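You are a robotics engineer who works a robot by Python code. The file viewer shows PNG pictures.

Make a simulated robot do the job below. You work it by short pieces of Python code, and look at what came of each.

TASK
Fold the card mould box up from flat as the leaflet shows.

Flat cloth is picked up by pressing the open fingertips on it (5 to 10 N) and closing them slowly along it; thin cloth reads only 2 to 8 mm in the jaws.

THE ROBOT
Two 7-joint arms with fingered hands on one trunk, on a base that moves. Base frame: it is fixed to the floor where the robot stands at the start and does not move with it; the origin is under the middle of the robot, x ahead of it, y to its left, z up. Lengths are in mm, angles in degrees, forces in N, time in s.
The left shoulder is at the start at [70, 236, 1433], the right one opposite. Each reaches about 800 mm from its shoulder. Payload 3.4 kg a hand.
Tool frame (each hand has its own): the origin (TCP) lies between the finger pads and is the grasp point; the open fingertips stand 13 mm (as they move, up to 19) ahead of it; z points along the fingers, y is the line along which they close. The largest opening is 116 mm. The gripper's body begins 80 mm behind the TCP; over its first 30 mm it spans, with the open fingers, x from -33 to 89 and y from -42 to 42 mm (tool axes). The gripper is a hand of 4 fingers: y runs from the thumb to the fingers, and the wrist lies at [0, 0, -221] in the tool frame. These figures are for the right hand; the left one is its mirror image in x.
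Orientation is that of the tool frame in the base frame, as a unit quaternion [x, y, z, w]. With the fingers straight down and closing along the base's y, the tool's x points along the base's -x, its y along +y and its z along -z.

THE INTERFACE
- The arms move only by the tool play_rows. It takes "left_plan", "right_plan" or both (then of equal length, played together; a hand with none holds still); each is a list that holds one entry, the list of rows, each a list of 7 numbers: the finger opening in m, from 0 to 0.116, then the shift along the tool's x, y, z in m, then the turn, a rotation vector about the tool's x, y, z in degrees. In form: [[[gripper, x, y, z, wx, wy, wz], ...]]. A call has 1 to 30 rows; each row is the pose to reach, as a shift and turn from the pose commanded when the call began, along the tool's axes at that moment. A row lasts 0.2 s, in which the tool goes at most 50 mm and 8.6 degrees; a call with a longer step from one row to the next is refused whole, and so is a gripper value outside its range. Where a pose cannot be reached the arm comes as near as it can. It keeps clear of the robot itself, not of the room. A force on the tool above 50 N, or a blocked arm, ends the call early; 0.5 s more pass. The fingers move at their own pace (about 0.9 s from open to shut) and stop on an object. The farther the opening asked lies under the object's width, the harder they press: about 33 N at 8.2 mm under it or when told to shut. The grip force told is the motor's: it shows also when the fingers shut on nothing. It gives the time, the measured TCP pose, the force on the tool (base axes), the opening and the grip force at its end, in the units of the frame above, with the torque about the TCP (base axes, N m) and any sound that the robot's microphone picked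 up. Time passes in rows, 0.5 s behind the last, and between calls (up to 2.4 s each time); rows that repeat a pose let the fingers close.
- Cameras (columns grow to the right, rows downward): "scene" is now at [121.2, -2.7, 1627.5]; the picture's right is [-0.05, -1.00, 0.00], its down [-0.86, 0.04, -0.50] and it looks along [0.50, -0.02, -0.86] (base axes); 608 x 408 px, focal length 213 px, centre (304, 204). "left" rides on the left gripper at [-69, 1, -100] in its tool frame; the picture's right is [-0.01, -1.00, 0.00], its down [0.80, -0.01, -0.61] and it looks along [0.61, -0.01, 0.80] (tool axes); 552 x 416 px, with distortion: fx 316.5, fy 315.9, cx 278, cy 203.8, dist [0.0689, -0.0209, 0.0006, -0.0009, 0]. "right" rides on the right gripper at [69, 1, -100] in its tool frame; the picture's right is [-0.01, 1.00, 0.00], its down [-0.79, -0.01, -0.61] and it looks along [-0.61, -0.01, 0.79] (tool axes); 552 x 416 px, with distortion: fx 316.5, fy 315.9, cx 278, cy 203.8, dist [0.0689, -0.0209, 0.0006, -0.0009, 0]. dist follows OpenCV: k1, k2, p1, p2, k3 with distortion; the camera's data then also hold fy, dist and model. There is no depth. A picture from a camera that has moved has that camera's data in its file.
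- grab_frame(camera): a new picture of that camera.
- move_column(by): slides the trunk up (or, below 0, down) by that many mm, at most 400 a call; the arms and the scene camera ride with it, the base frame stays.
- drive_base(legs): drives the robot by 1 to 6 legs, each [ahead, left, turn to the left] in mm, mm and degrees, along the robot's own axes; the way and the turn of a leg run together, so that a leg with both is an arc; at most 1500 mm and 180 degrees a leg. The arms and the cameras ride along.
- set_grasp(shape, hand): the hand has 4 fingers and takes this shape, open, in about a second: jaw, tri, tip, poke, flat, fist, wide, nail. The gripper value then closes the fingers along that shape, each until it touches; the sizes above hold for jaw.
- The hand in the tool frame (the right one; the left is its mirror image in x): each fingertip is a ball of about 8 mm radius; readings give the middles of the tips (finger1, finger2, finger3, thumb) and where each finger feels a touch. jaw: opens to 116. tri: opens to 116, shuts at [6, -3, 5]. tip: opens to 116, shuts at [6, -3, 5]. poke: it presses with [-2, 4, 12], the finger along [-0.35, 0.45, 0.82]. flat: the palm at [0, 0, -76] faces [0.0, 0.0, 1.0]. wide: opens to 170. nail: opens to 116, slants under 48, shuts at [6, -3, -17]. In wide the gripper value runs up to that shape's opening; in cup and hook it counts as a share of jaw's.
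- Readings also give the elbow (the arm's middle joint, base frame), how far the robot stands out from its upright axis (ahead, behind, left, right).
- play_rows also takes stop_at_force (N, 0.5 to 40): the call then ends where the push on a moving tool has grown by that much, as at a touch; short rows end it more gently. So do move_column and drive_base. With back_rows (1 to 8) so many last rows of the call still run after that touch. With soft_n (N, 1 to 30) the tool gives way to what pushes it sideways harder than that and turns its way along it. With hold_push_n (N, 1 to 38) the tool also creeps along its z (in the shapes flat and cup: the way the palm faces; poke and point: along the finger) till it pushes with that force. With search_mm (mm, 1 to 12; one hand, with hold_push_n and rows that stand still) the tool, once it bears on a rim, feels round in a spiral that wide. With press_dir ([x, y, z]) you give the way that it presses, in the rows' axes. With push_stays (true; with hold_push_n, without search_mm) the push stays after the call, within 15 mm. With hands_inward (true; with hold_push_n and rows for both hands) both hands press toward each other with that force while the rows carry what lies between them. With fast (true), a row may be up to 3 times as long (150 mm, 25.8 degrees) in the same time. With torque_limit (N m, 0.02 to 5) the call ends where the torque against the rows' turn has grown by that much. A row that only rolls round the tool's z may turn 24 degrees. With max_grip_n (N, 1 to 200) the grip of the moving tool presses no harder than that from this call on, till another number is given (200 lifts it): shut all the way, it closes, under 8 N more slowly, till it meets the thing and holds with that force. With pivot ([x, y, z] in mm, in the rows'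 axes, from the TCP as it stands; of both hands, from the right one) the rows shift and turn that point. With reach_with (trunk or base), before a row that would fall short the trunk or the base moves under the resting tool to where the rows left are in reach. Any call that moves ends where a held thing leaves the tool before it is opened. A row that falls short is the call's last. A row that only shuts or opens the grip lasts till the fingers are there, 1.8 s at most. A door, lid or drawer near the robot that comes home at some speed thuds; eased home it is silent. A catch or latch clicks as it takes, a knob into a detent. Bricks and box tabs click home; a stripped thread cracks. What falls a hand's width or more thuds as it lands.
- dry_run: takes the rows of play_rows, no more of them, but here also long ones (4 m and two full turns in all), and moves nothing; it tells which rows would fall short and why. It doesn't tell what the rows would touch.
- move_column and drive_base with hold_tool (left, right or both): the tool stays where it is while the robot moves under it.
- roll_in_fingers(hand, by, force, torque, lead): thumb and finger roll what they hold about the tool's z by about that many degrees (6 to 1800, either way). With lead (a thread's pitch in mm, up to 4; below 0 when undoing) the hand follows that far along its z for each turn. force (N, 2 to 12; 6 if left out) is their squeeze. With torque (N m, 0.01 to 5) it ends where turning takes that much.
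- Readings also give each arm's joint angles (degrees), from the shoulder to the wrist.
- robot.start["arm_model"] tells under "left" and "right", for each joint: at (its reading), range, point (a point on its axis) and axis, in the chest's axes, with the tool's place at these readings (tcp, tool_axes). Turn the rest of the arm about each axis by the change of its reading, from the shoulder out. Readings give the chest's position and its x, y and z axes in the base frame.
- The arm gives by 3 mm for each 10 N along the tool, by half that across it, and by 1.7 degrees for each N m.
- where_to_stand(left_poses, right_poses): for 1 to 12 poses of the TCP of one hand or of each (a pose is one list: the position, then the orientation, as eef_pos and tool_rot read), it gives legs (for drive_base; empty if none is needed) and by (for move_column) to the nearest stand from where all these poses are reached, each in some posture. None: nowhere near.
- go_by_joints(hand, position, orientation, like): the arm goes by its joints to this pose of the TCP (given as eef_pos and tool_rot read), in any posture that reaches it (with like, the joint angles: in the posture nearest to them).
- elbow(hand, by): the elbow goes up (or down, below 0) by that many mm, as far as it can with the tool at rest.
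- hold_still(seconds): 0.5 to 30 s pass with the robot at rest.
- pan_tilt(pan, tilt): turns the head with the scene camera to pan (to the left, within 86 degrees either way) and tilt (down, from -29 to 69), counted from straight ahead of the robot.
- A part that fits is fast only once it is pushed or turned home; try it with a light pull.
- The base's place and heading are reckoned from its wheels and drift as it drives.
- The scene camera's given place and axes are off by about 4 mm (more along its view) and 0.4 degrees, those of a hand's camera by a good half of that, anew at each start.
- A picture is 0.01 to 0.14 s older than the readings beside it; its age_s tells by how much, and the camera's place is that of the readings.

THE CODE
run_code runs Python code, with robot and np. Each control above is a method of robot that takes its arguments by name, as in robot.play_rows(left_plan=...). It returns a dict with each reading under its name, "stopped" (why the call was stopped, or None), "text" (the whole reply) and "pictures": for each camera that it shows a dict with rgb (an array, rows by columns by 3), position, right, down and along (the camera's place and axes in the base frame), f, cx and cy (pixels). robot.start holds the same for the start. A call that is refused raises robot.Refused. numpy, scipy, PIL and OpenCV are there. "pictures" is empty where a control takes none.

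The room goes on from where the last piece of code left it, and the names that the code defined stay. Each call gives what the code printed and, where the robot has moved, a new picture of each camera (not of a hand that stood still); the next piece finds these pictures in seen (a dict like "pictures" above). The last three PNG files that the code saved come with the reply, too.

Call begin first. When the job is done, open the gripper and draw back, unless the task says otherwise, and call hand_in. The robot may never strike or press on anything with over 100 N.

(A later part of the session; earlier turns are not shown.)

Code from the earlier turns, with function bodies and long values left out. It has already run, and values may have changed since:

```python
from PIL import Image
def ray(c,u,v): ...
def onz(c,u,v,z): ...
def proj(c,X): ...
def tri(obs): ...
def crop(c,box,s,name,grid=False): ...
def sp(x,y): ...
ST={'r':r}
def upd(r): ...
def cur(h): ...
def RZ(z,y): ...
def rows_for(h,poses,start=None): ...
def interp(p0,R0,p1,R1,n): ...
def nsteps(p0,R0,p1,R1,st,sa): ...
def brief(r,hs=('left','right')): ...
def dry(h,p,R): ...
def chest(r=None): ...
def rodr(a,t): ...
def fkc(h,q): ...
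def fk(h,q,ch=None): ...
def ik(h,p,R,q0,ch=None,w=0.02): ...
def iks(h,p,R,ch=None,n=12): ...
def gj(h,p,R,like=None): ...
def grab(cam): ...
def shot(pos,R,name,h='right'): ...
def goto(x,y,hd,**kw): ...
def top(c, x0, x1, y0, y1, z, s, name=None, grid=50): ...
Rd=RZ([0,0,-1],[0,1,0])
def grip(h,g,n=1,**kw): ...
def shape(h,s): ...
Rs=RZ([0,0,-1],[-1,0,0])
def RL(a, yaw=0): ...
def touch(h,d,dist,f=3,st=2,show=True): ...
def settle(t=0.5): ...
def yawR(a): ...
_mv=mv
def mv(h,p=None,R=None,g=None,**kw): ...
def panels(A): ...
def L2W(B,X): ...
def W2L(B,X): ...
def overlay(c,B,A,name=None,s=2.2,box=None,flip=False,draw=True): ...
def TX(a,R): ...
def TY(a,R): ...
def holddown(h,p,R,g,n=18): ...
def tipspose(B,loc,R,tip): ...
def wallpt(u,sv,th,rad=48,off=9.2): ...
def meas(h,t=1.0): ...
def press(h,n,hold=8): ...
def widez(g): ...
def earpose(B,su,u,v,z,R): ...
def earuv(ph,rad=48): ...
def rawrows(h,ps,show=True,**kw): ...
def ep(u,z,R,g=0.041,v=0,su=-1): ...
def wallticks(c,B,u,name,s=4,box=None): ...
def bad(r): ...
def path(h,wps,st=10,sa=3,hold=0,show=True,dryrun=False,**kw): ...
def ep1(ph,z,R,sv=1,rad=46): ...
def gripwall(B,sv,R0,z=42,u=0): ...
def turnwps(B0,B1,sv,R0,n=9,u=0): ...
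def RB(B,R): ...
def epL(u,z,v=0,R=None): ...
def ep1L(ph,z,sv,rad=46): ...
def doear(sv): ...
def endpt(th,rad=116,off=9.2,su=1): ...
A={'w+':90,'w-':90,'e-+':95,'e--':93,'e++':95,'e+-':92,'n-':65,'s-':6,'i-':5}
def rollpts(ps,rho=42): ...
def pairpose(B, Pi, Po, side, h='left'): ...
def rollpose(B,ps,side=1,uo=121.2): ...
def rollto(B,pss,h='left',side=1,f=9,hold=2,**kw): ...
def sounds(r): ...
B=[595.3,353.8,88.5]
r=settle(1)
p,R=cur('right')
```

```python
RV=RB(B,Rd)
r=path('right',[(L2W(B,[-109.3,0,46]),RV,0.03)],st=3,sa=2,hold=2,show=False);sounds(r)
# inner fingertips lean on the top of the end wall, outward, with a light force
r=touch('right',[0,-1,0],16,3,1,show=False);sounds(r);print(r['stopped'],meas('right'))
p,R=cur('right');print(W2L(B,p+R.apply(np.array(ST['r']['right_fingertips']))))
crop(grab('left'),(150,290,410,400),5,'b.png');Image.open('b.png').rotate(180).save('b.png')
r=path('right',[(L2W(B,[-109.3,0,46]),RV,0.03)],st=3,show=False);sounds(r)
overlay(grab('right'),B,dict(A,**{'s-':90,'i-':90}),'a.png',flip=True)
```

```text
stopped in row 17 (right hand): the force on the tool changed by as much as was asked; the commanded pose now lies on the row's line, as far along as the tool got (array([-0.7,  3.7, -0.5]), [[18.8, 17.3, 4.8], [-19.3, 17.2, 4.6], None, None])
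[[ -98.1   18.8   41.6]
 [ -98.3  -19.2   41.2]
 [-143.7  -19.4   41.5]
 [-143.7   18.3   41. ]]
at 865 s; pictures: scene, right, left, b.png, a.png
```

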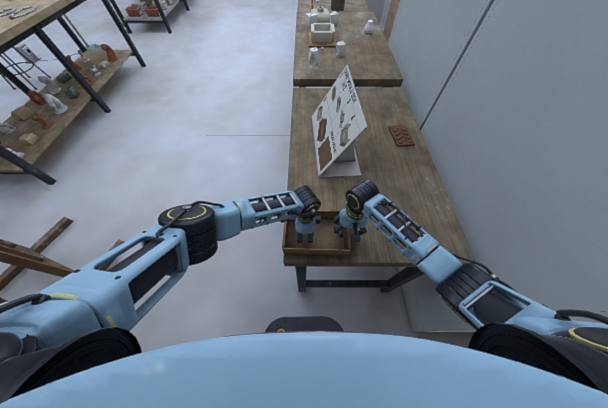

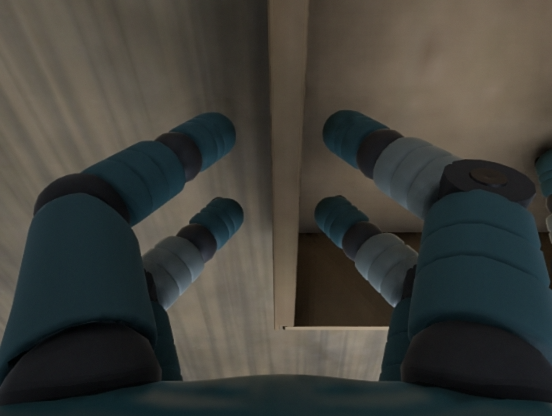

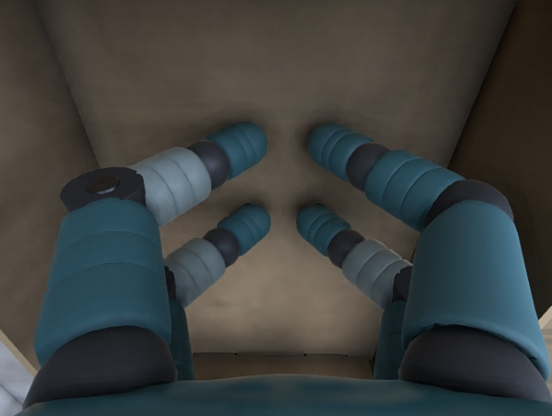

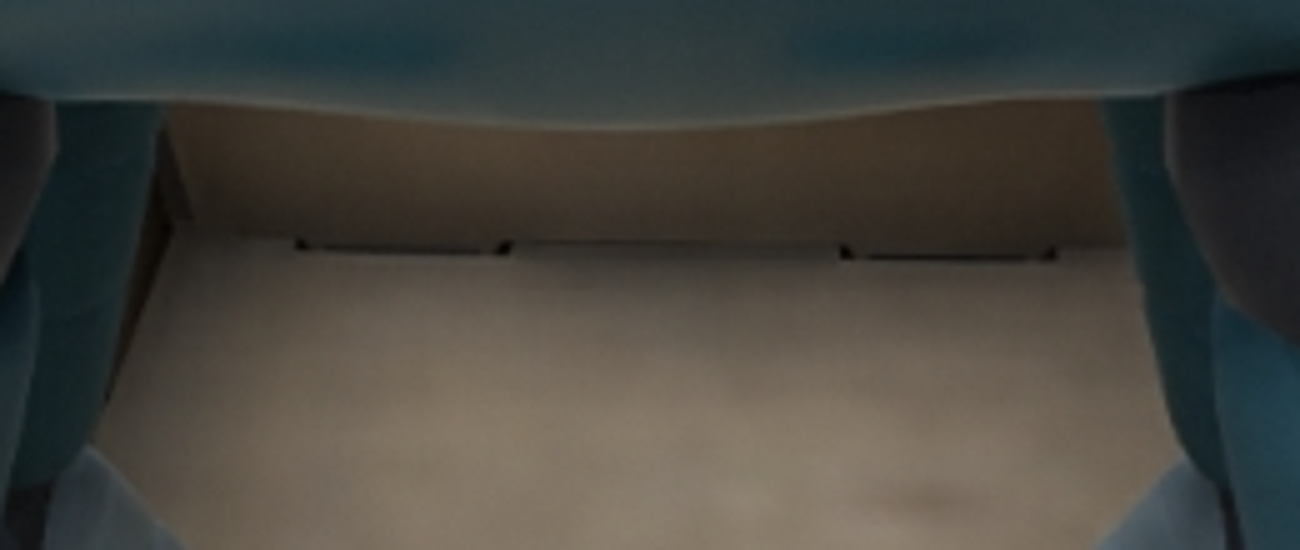

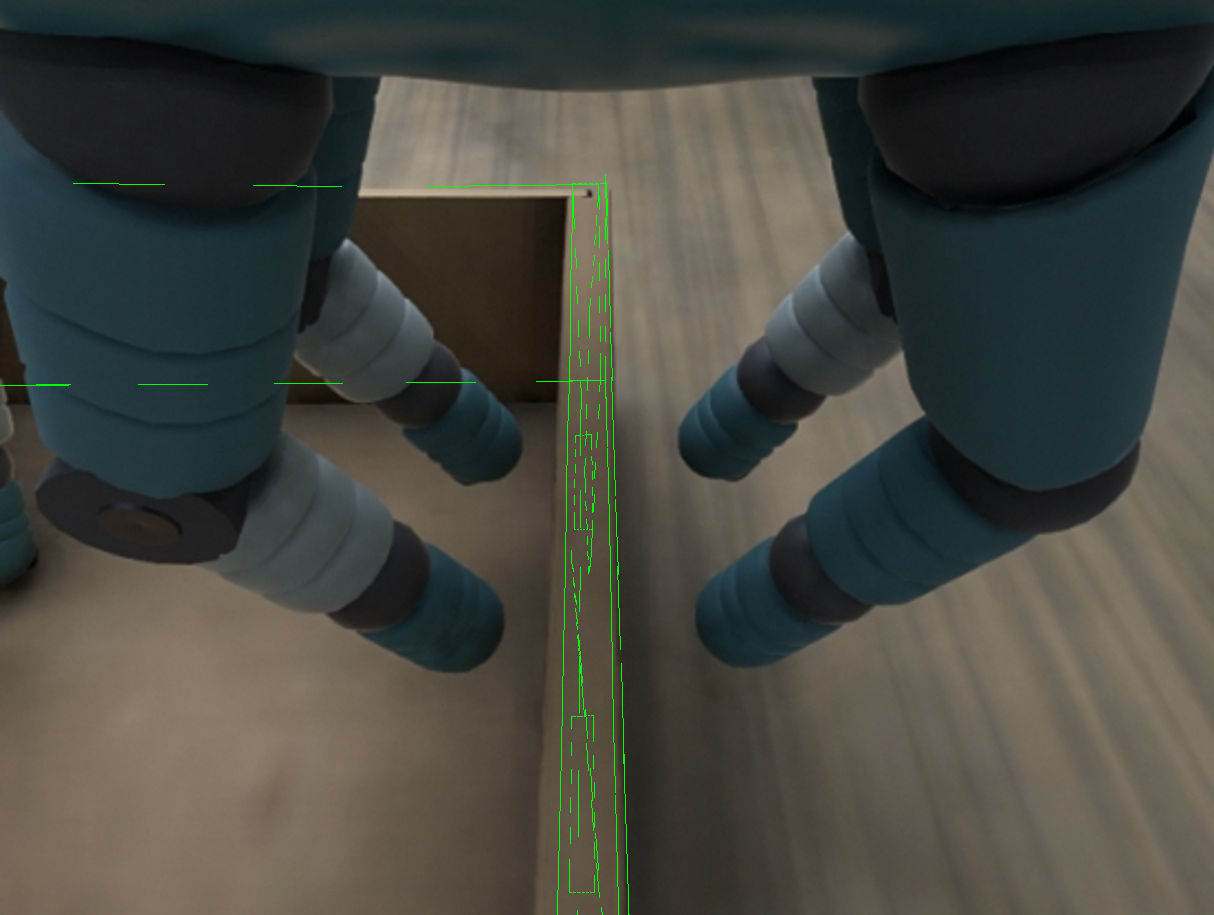

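```python
p,R=cur('left');r=_mv('left',p+[0,0,20],R,st=5,show=False);sounds(r)
r=path('left',[(p+[0,0,110],R),([560,500,960],Rs,0.116)],st=15,show=False);sounds(r)
p,R=cur('right')
B=[594.5,354.8,88.5]
g0=gripwall(B,1,Rd)
r=path('right',[(p+[0,0,65],R),(g0[0]+[0,0,60],g0[1],0.05)],st=15,sa=6,show=False);sounds(r)
B1=[665,70,88.5];wps=turnwps(B,B1,1,Rd,n=2)
if path('right',[g0]+wps,dryrun=True):
    r=path('right',[g0],st=8,stop_at_force=3,show=False)
    if not bad(r):
        r=grip('right',0.02,2);r=grip('right',0.0,2,max_grip_n=7);sounds(r)
        r=path('right',wps,st=8,sa=3.5,stop_at_force=6);print(r['stands out'],r['right_elbow'])
```

```text
every row is in reach
t=889.9 stopped=stopped in row 22 (right hand): the force on the tool changed by as much as was asked; the commanded pose now lies on the row's line, as far along as the tool got
 right: p=[560.2, 201.1, 847.7] z=[0.0, -0.0, -1.0] y=[-1.0, 0.03, -0.0] F=[0.8, -1.8, 4.9] open=0.0 gf=6.7
  | right_touch: [[18.9, 2.9, 4.2], [-18.4, 1.9, 3.8], [-19.1, -1.0, 4.9], [18.1, -0.2, 4.8]]
  | right joints allow a turn about the tool's z of: [300.0, -40.0]
  | stopped in row 22 (right hand): the force on the tool changed by as much as was asked; the commanded pose now lies on the row's line, as far along as the tool got
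[492.0, 263.0, 431.0, 473.0] [343.2, 5.2, 1158.8]
at 890 s; pictures: scene, right, left
```

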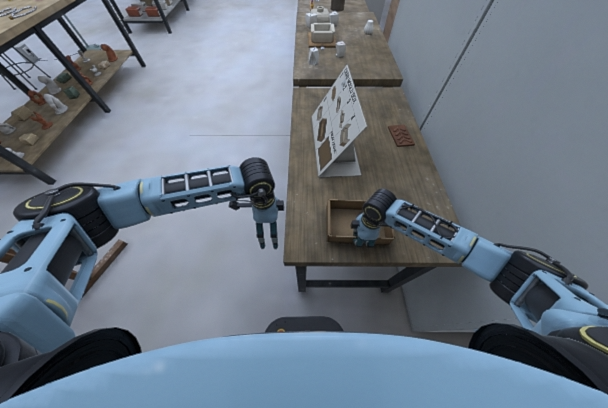

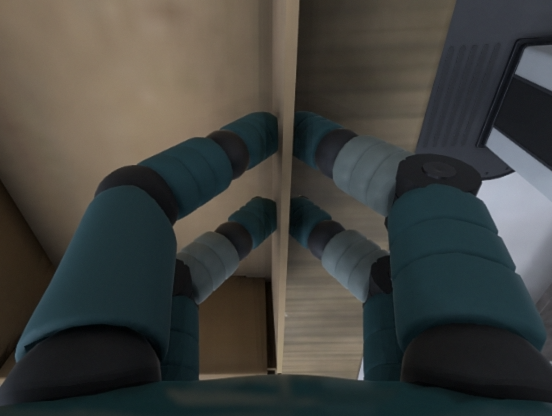

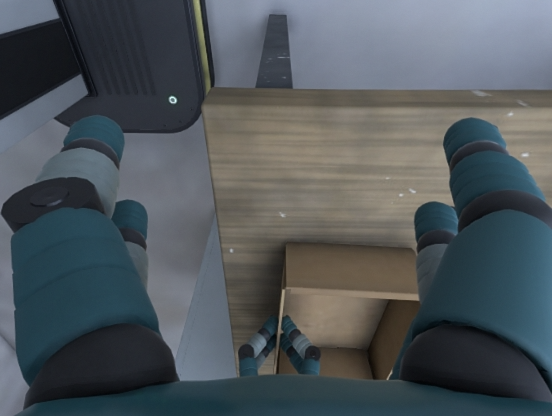

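```python
p,R=cur('right')
r=path('right',[(p+[0,0,2],R),(wps[-1][0]+[0,0,2.5],wps[-1][1])],st=6,sa=3.5,stop_at_force=8);print(r['stands out'],r['right_elbow'])
r=touch('right',[0,0,-1],3,1.5,0.7,show=False)
r=grip('right',0.05,2,max_grip_n=200);sounds(r);p,R=cur('right')
r=path('right',[(p+[0,0,70],R),([600,100,960],Rd,0.116)],st=15,sa=6,show=False);sounds(r);print(r['stands out'],r['right_elbow'])
settle(2);c=grab('right');A.update({'s-':90,'i-':90})
overlay(c,B1,A,'a.png',flip=True,draw=False);top(c,540,800,-100,240,863,3.5,'b.png')
```

```text
t=896.4 stopped=None
 right: p=[593.0, 73.9, 848.3] z=[0.0, 0.0, -1.0] y=[-1.0, 0.03, 0.0] F=[-0.7, -0.3, 0.6] open=0.0 gf=6.6
  | right_touch: [[19.2, 2.7, 3.5], [-17.8, 1.7, 4.4], [-19.0, -0.9, 3.7], [18.5, -0.3, 5.8]]
  | right joints allow a turn about the tool's z of: [360.0, -20.0]
[496.0, 263.0, 431.0, 508.0] [327.6, -32.3, 1184.7]
[502.0, 263.0, 431.0, 520.0] [328.1, -41.7, 1197.6]
at 907 s; pictures: scene, right, a.png, b.png
```

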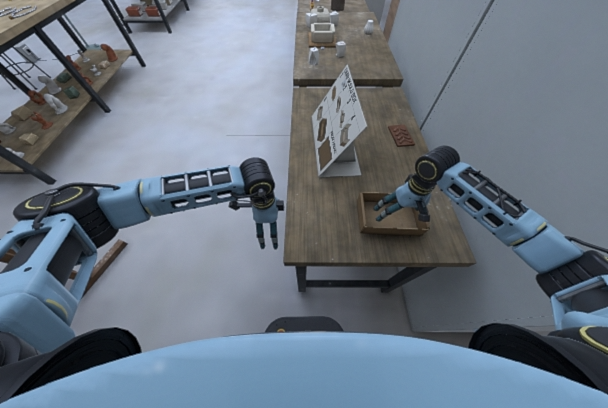

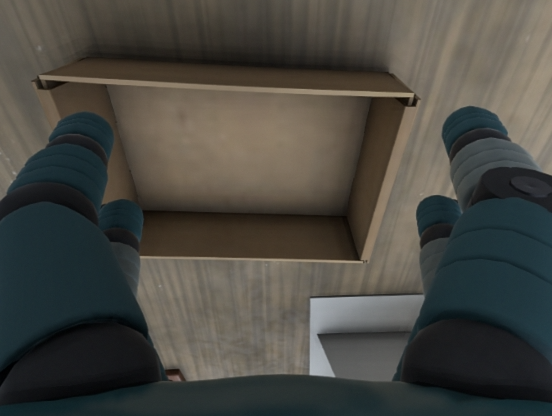

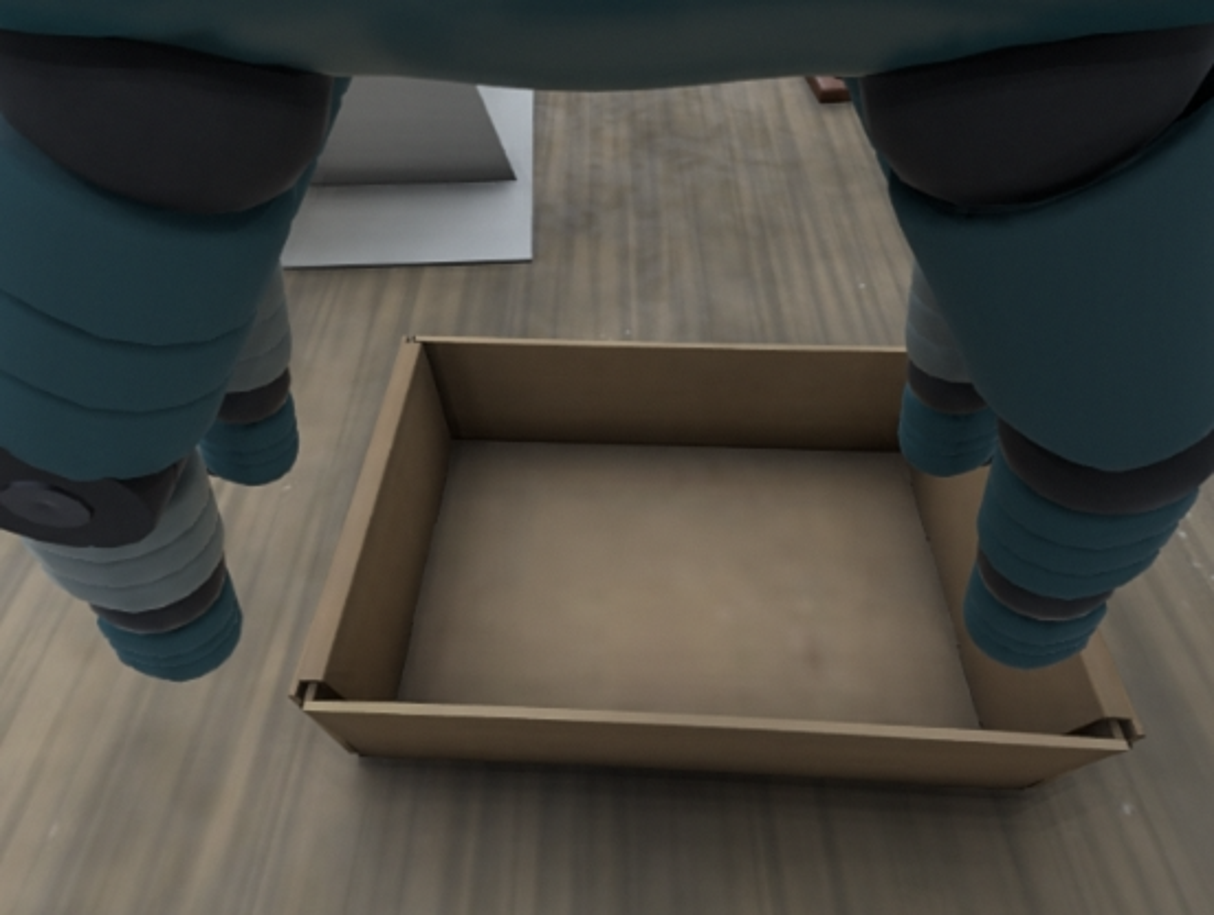

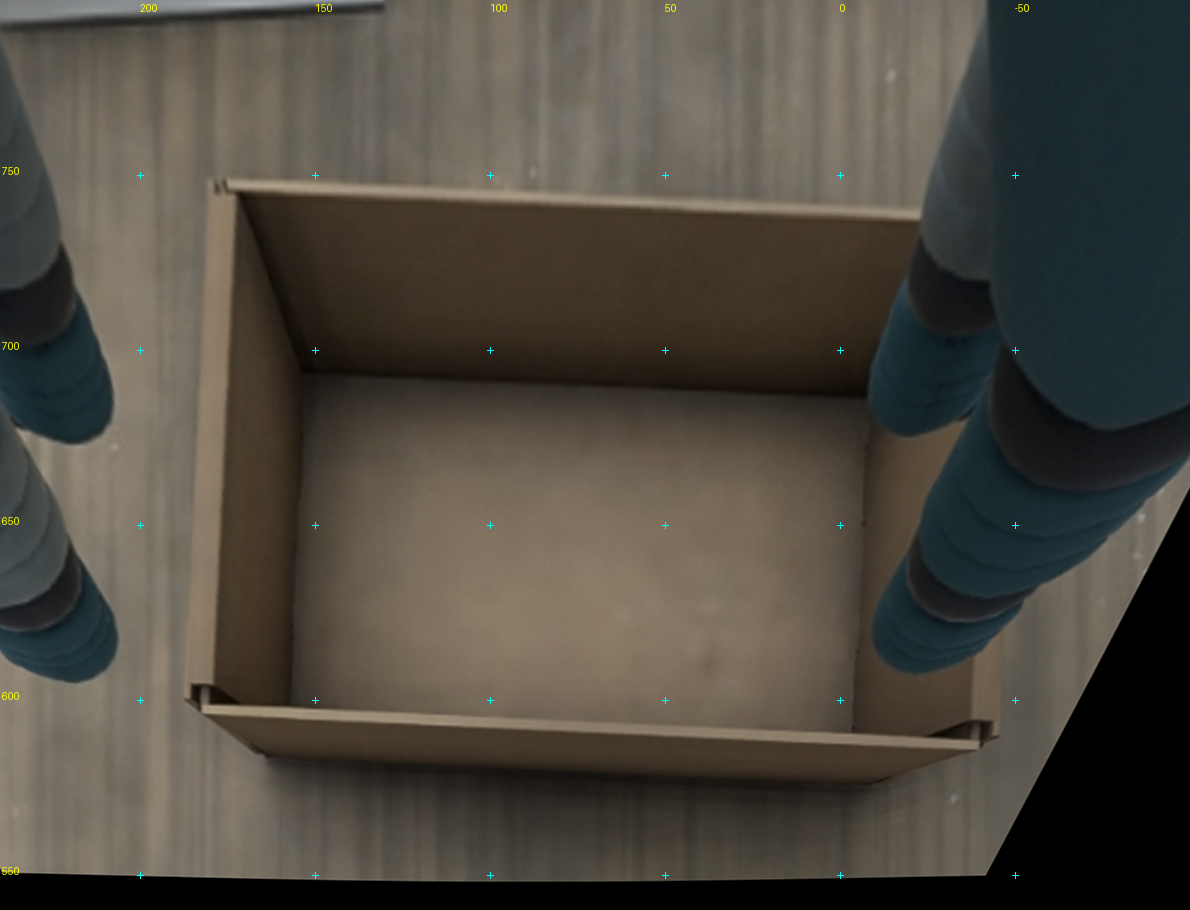

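```python
r=path('right',[([500,110,1020],Rd)],st=20,show=False);sounds(r)
r=path('left',[([480,560,1020],Rs)],st=20,show=False);sounds(r)
r=settle(15);sounds(r);brief(r)
c=grab('right');Bf=[668,70,87.6]
overlay(c,Bf,dict(A,**{'e-+':90,'e--':90,'e++':90,'e+-':90}),'a.png',s=4,box=(110,60,430,290),flip=True)
s=grab('scene');crop(s,(270,50,490,280),5,'b.png')
print(onz(s,401,135,805),onz(s,318,177,800),onz(s,361,175,800))
```

```text
t=926.9 stopped=None
 left: p=[480.9, 561.5, 1020.1] z=[0.0, -0.0, -1.0] y=[-1.0, 0.0, -0.0] F=[0.0, -0.5, -0.2] open=115.8 gf=0.1
 right: p=[497.9, 111.7, 1020.4] z=[-0.0, -0.0, -1.0] y=[-0.01, 1.0, -0.0] F=[-0.3, 0.3, 0.1] open=115.8 gf=0.0
  | left_mean force: [0.03, 0.02, 0.05]
  | right_mean force: [0.01, 0.0, -0.04]
[1135.6  -90.   805. ] [867.5 338.7 800. ] [879.1 147.1 800. ]
at 927 s; pictures: scene, right, left, a.png, b.png
```

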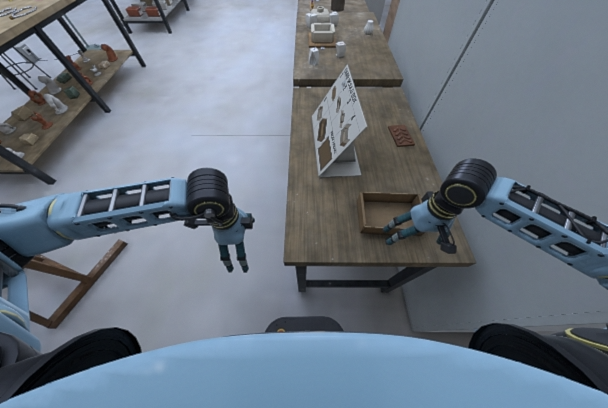

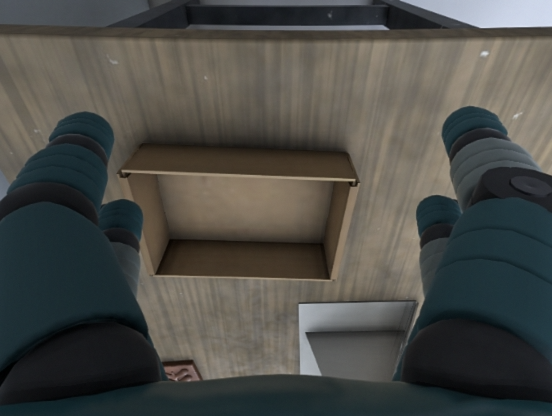

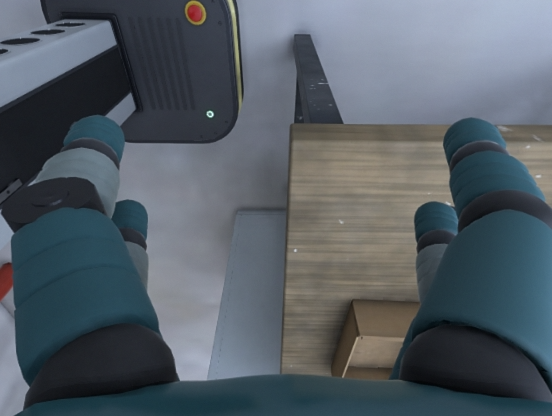

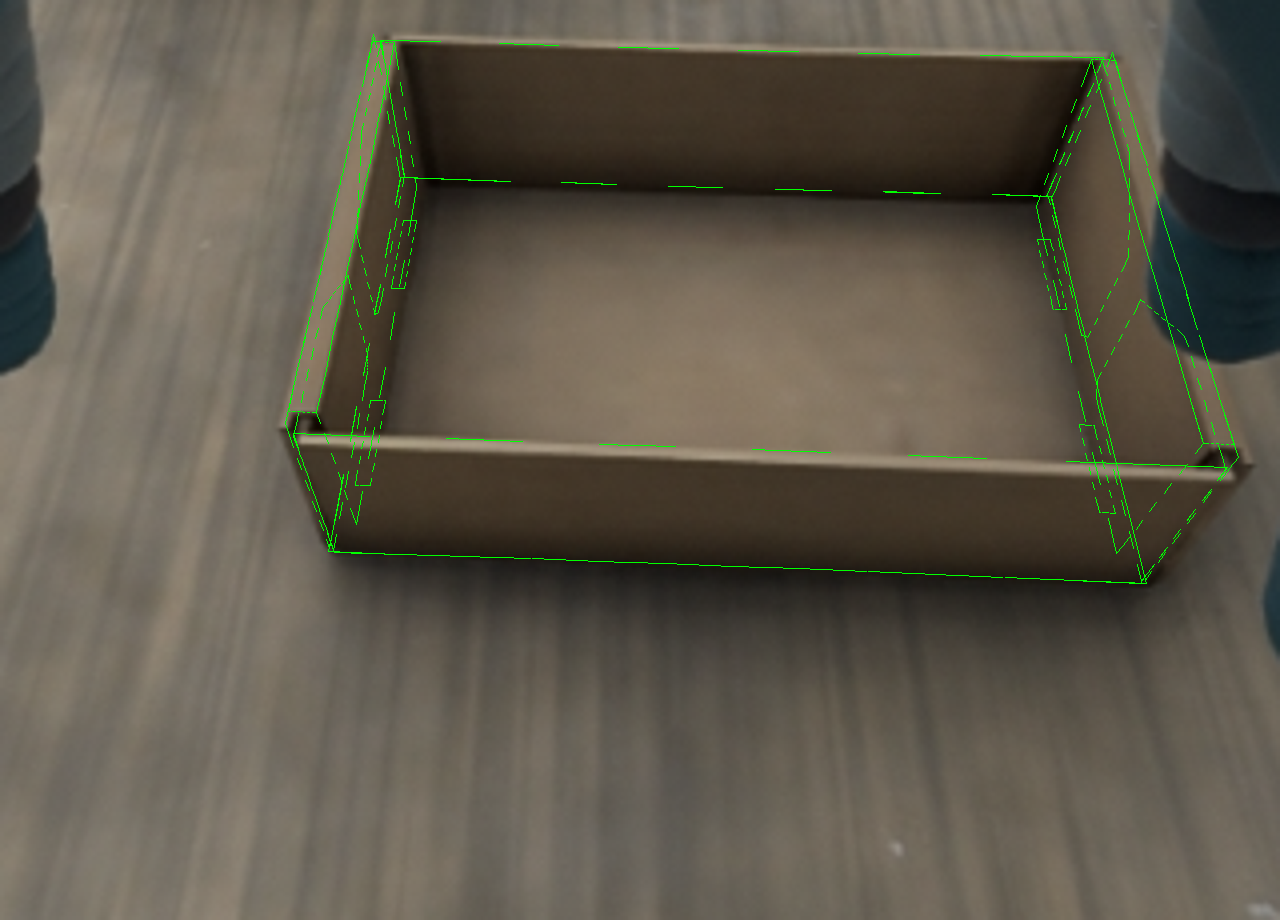

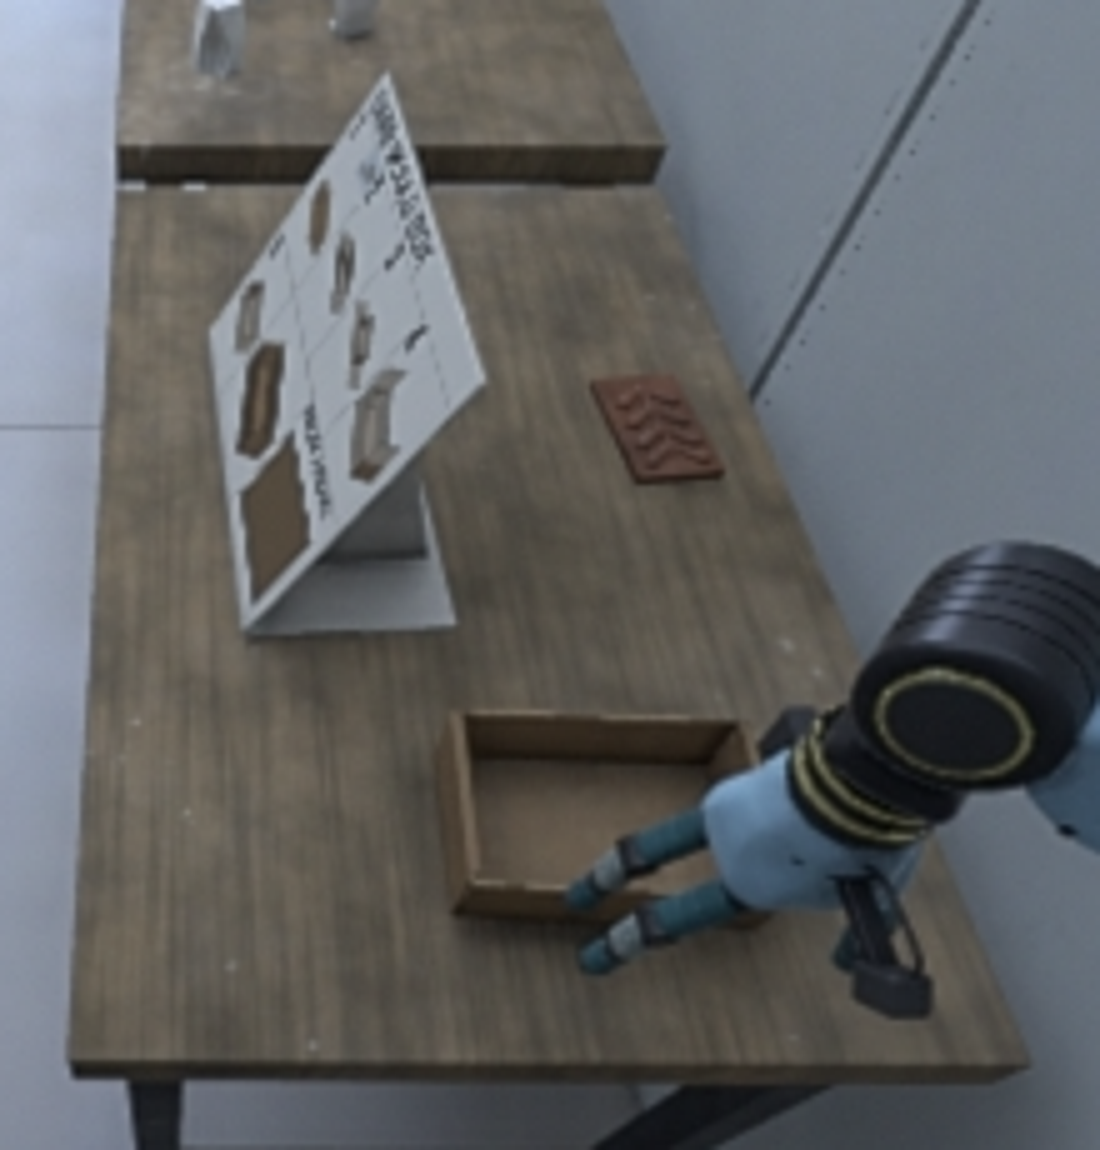

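Request:
hand_in()

```text
Handed in.
```

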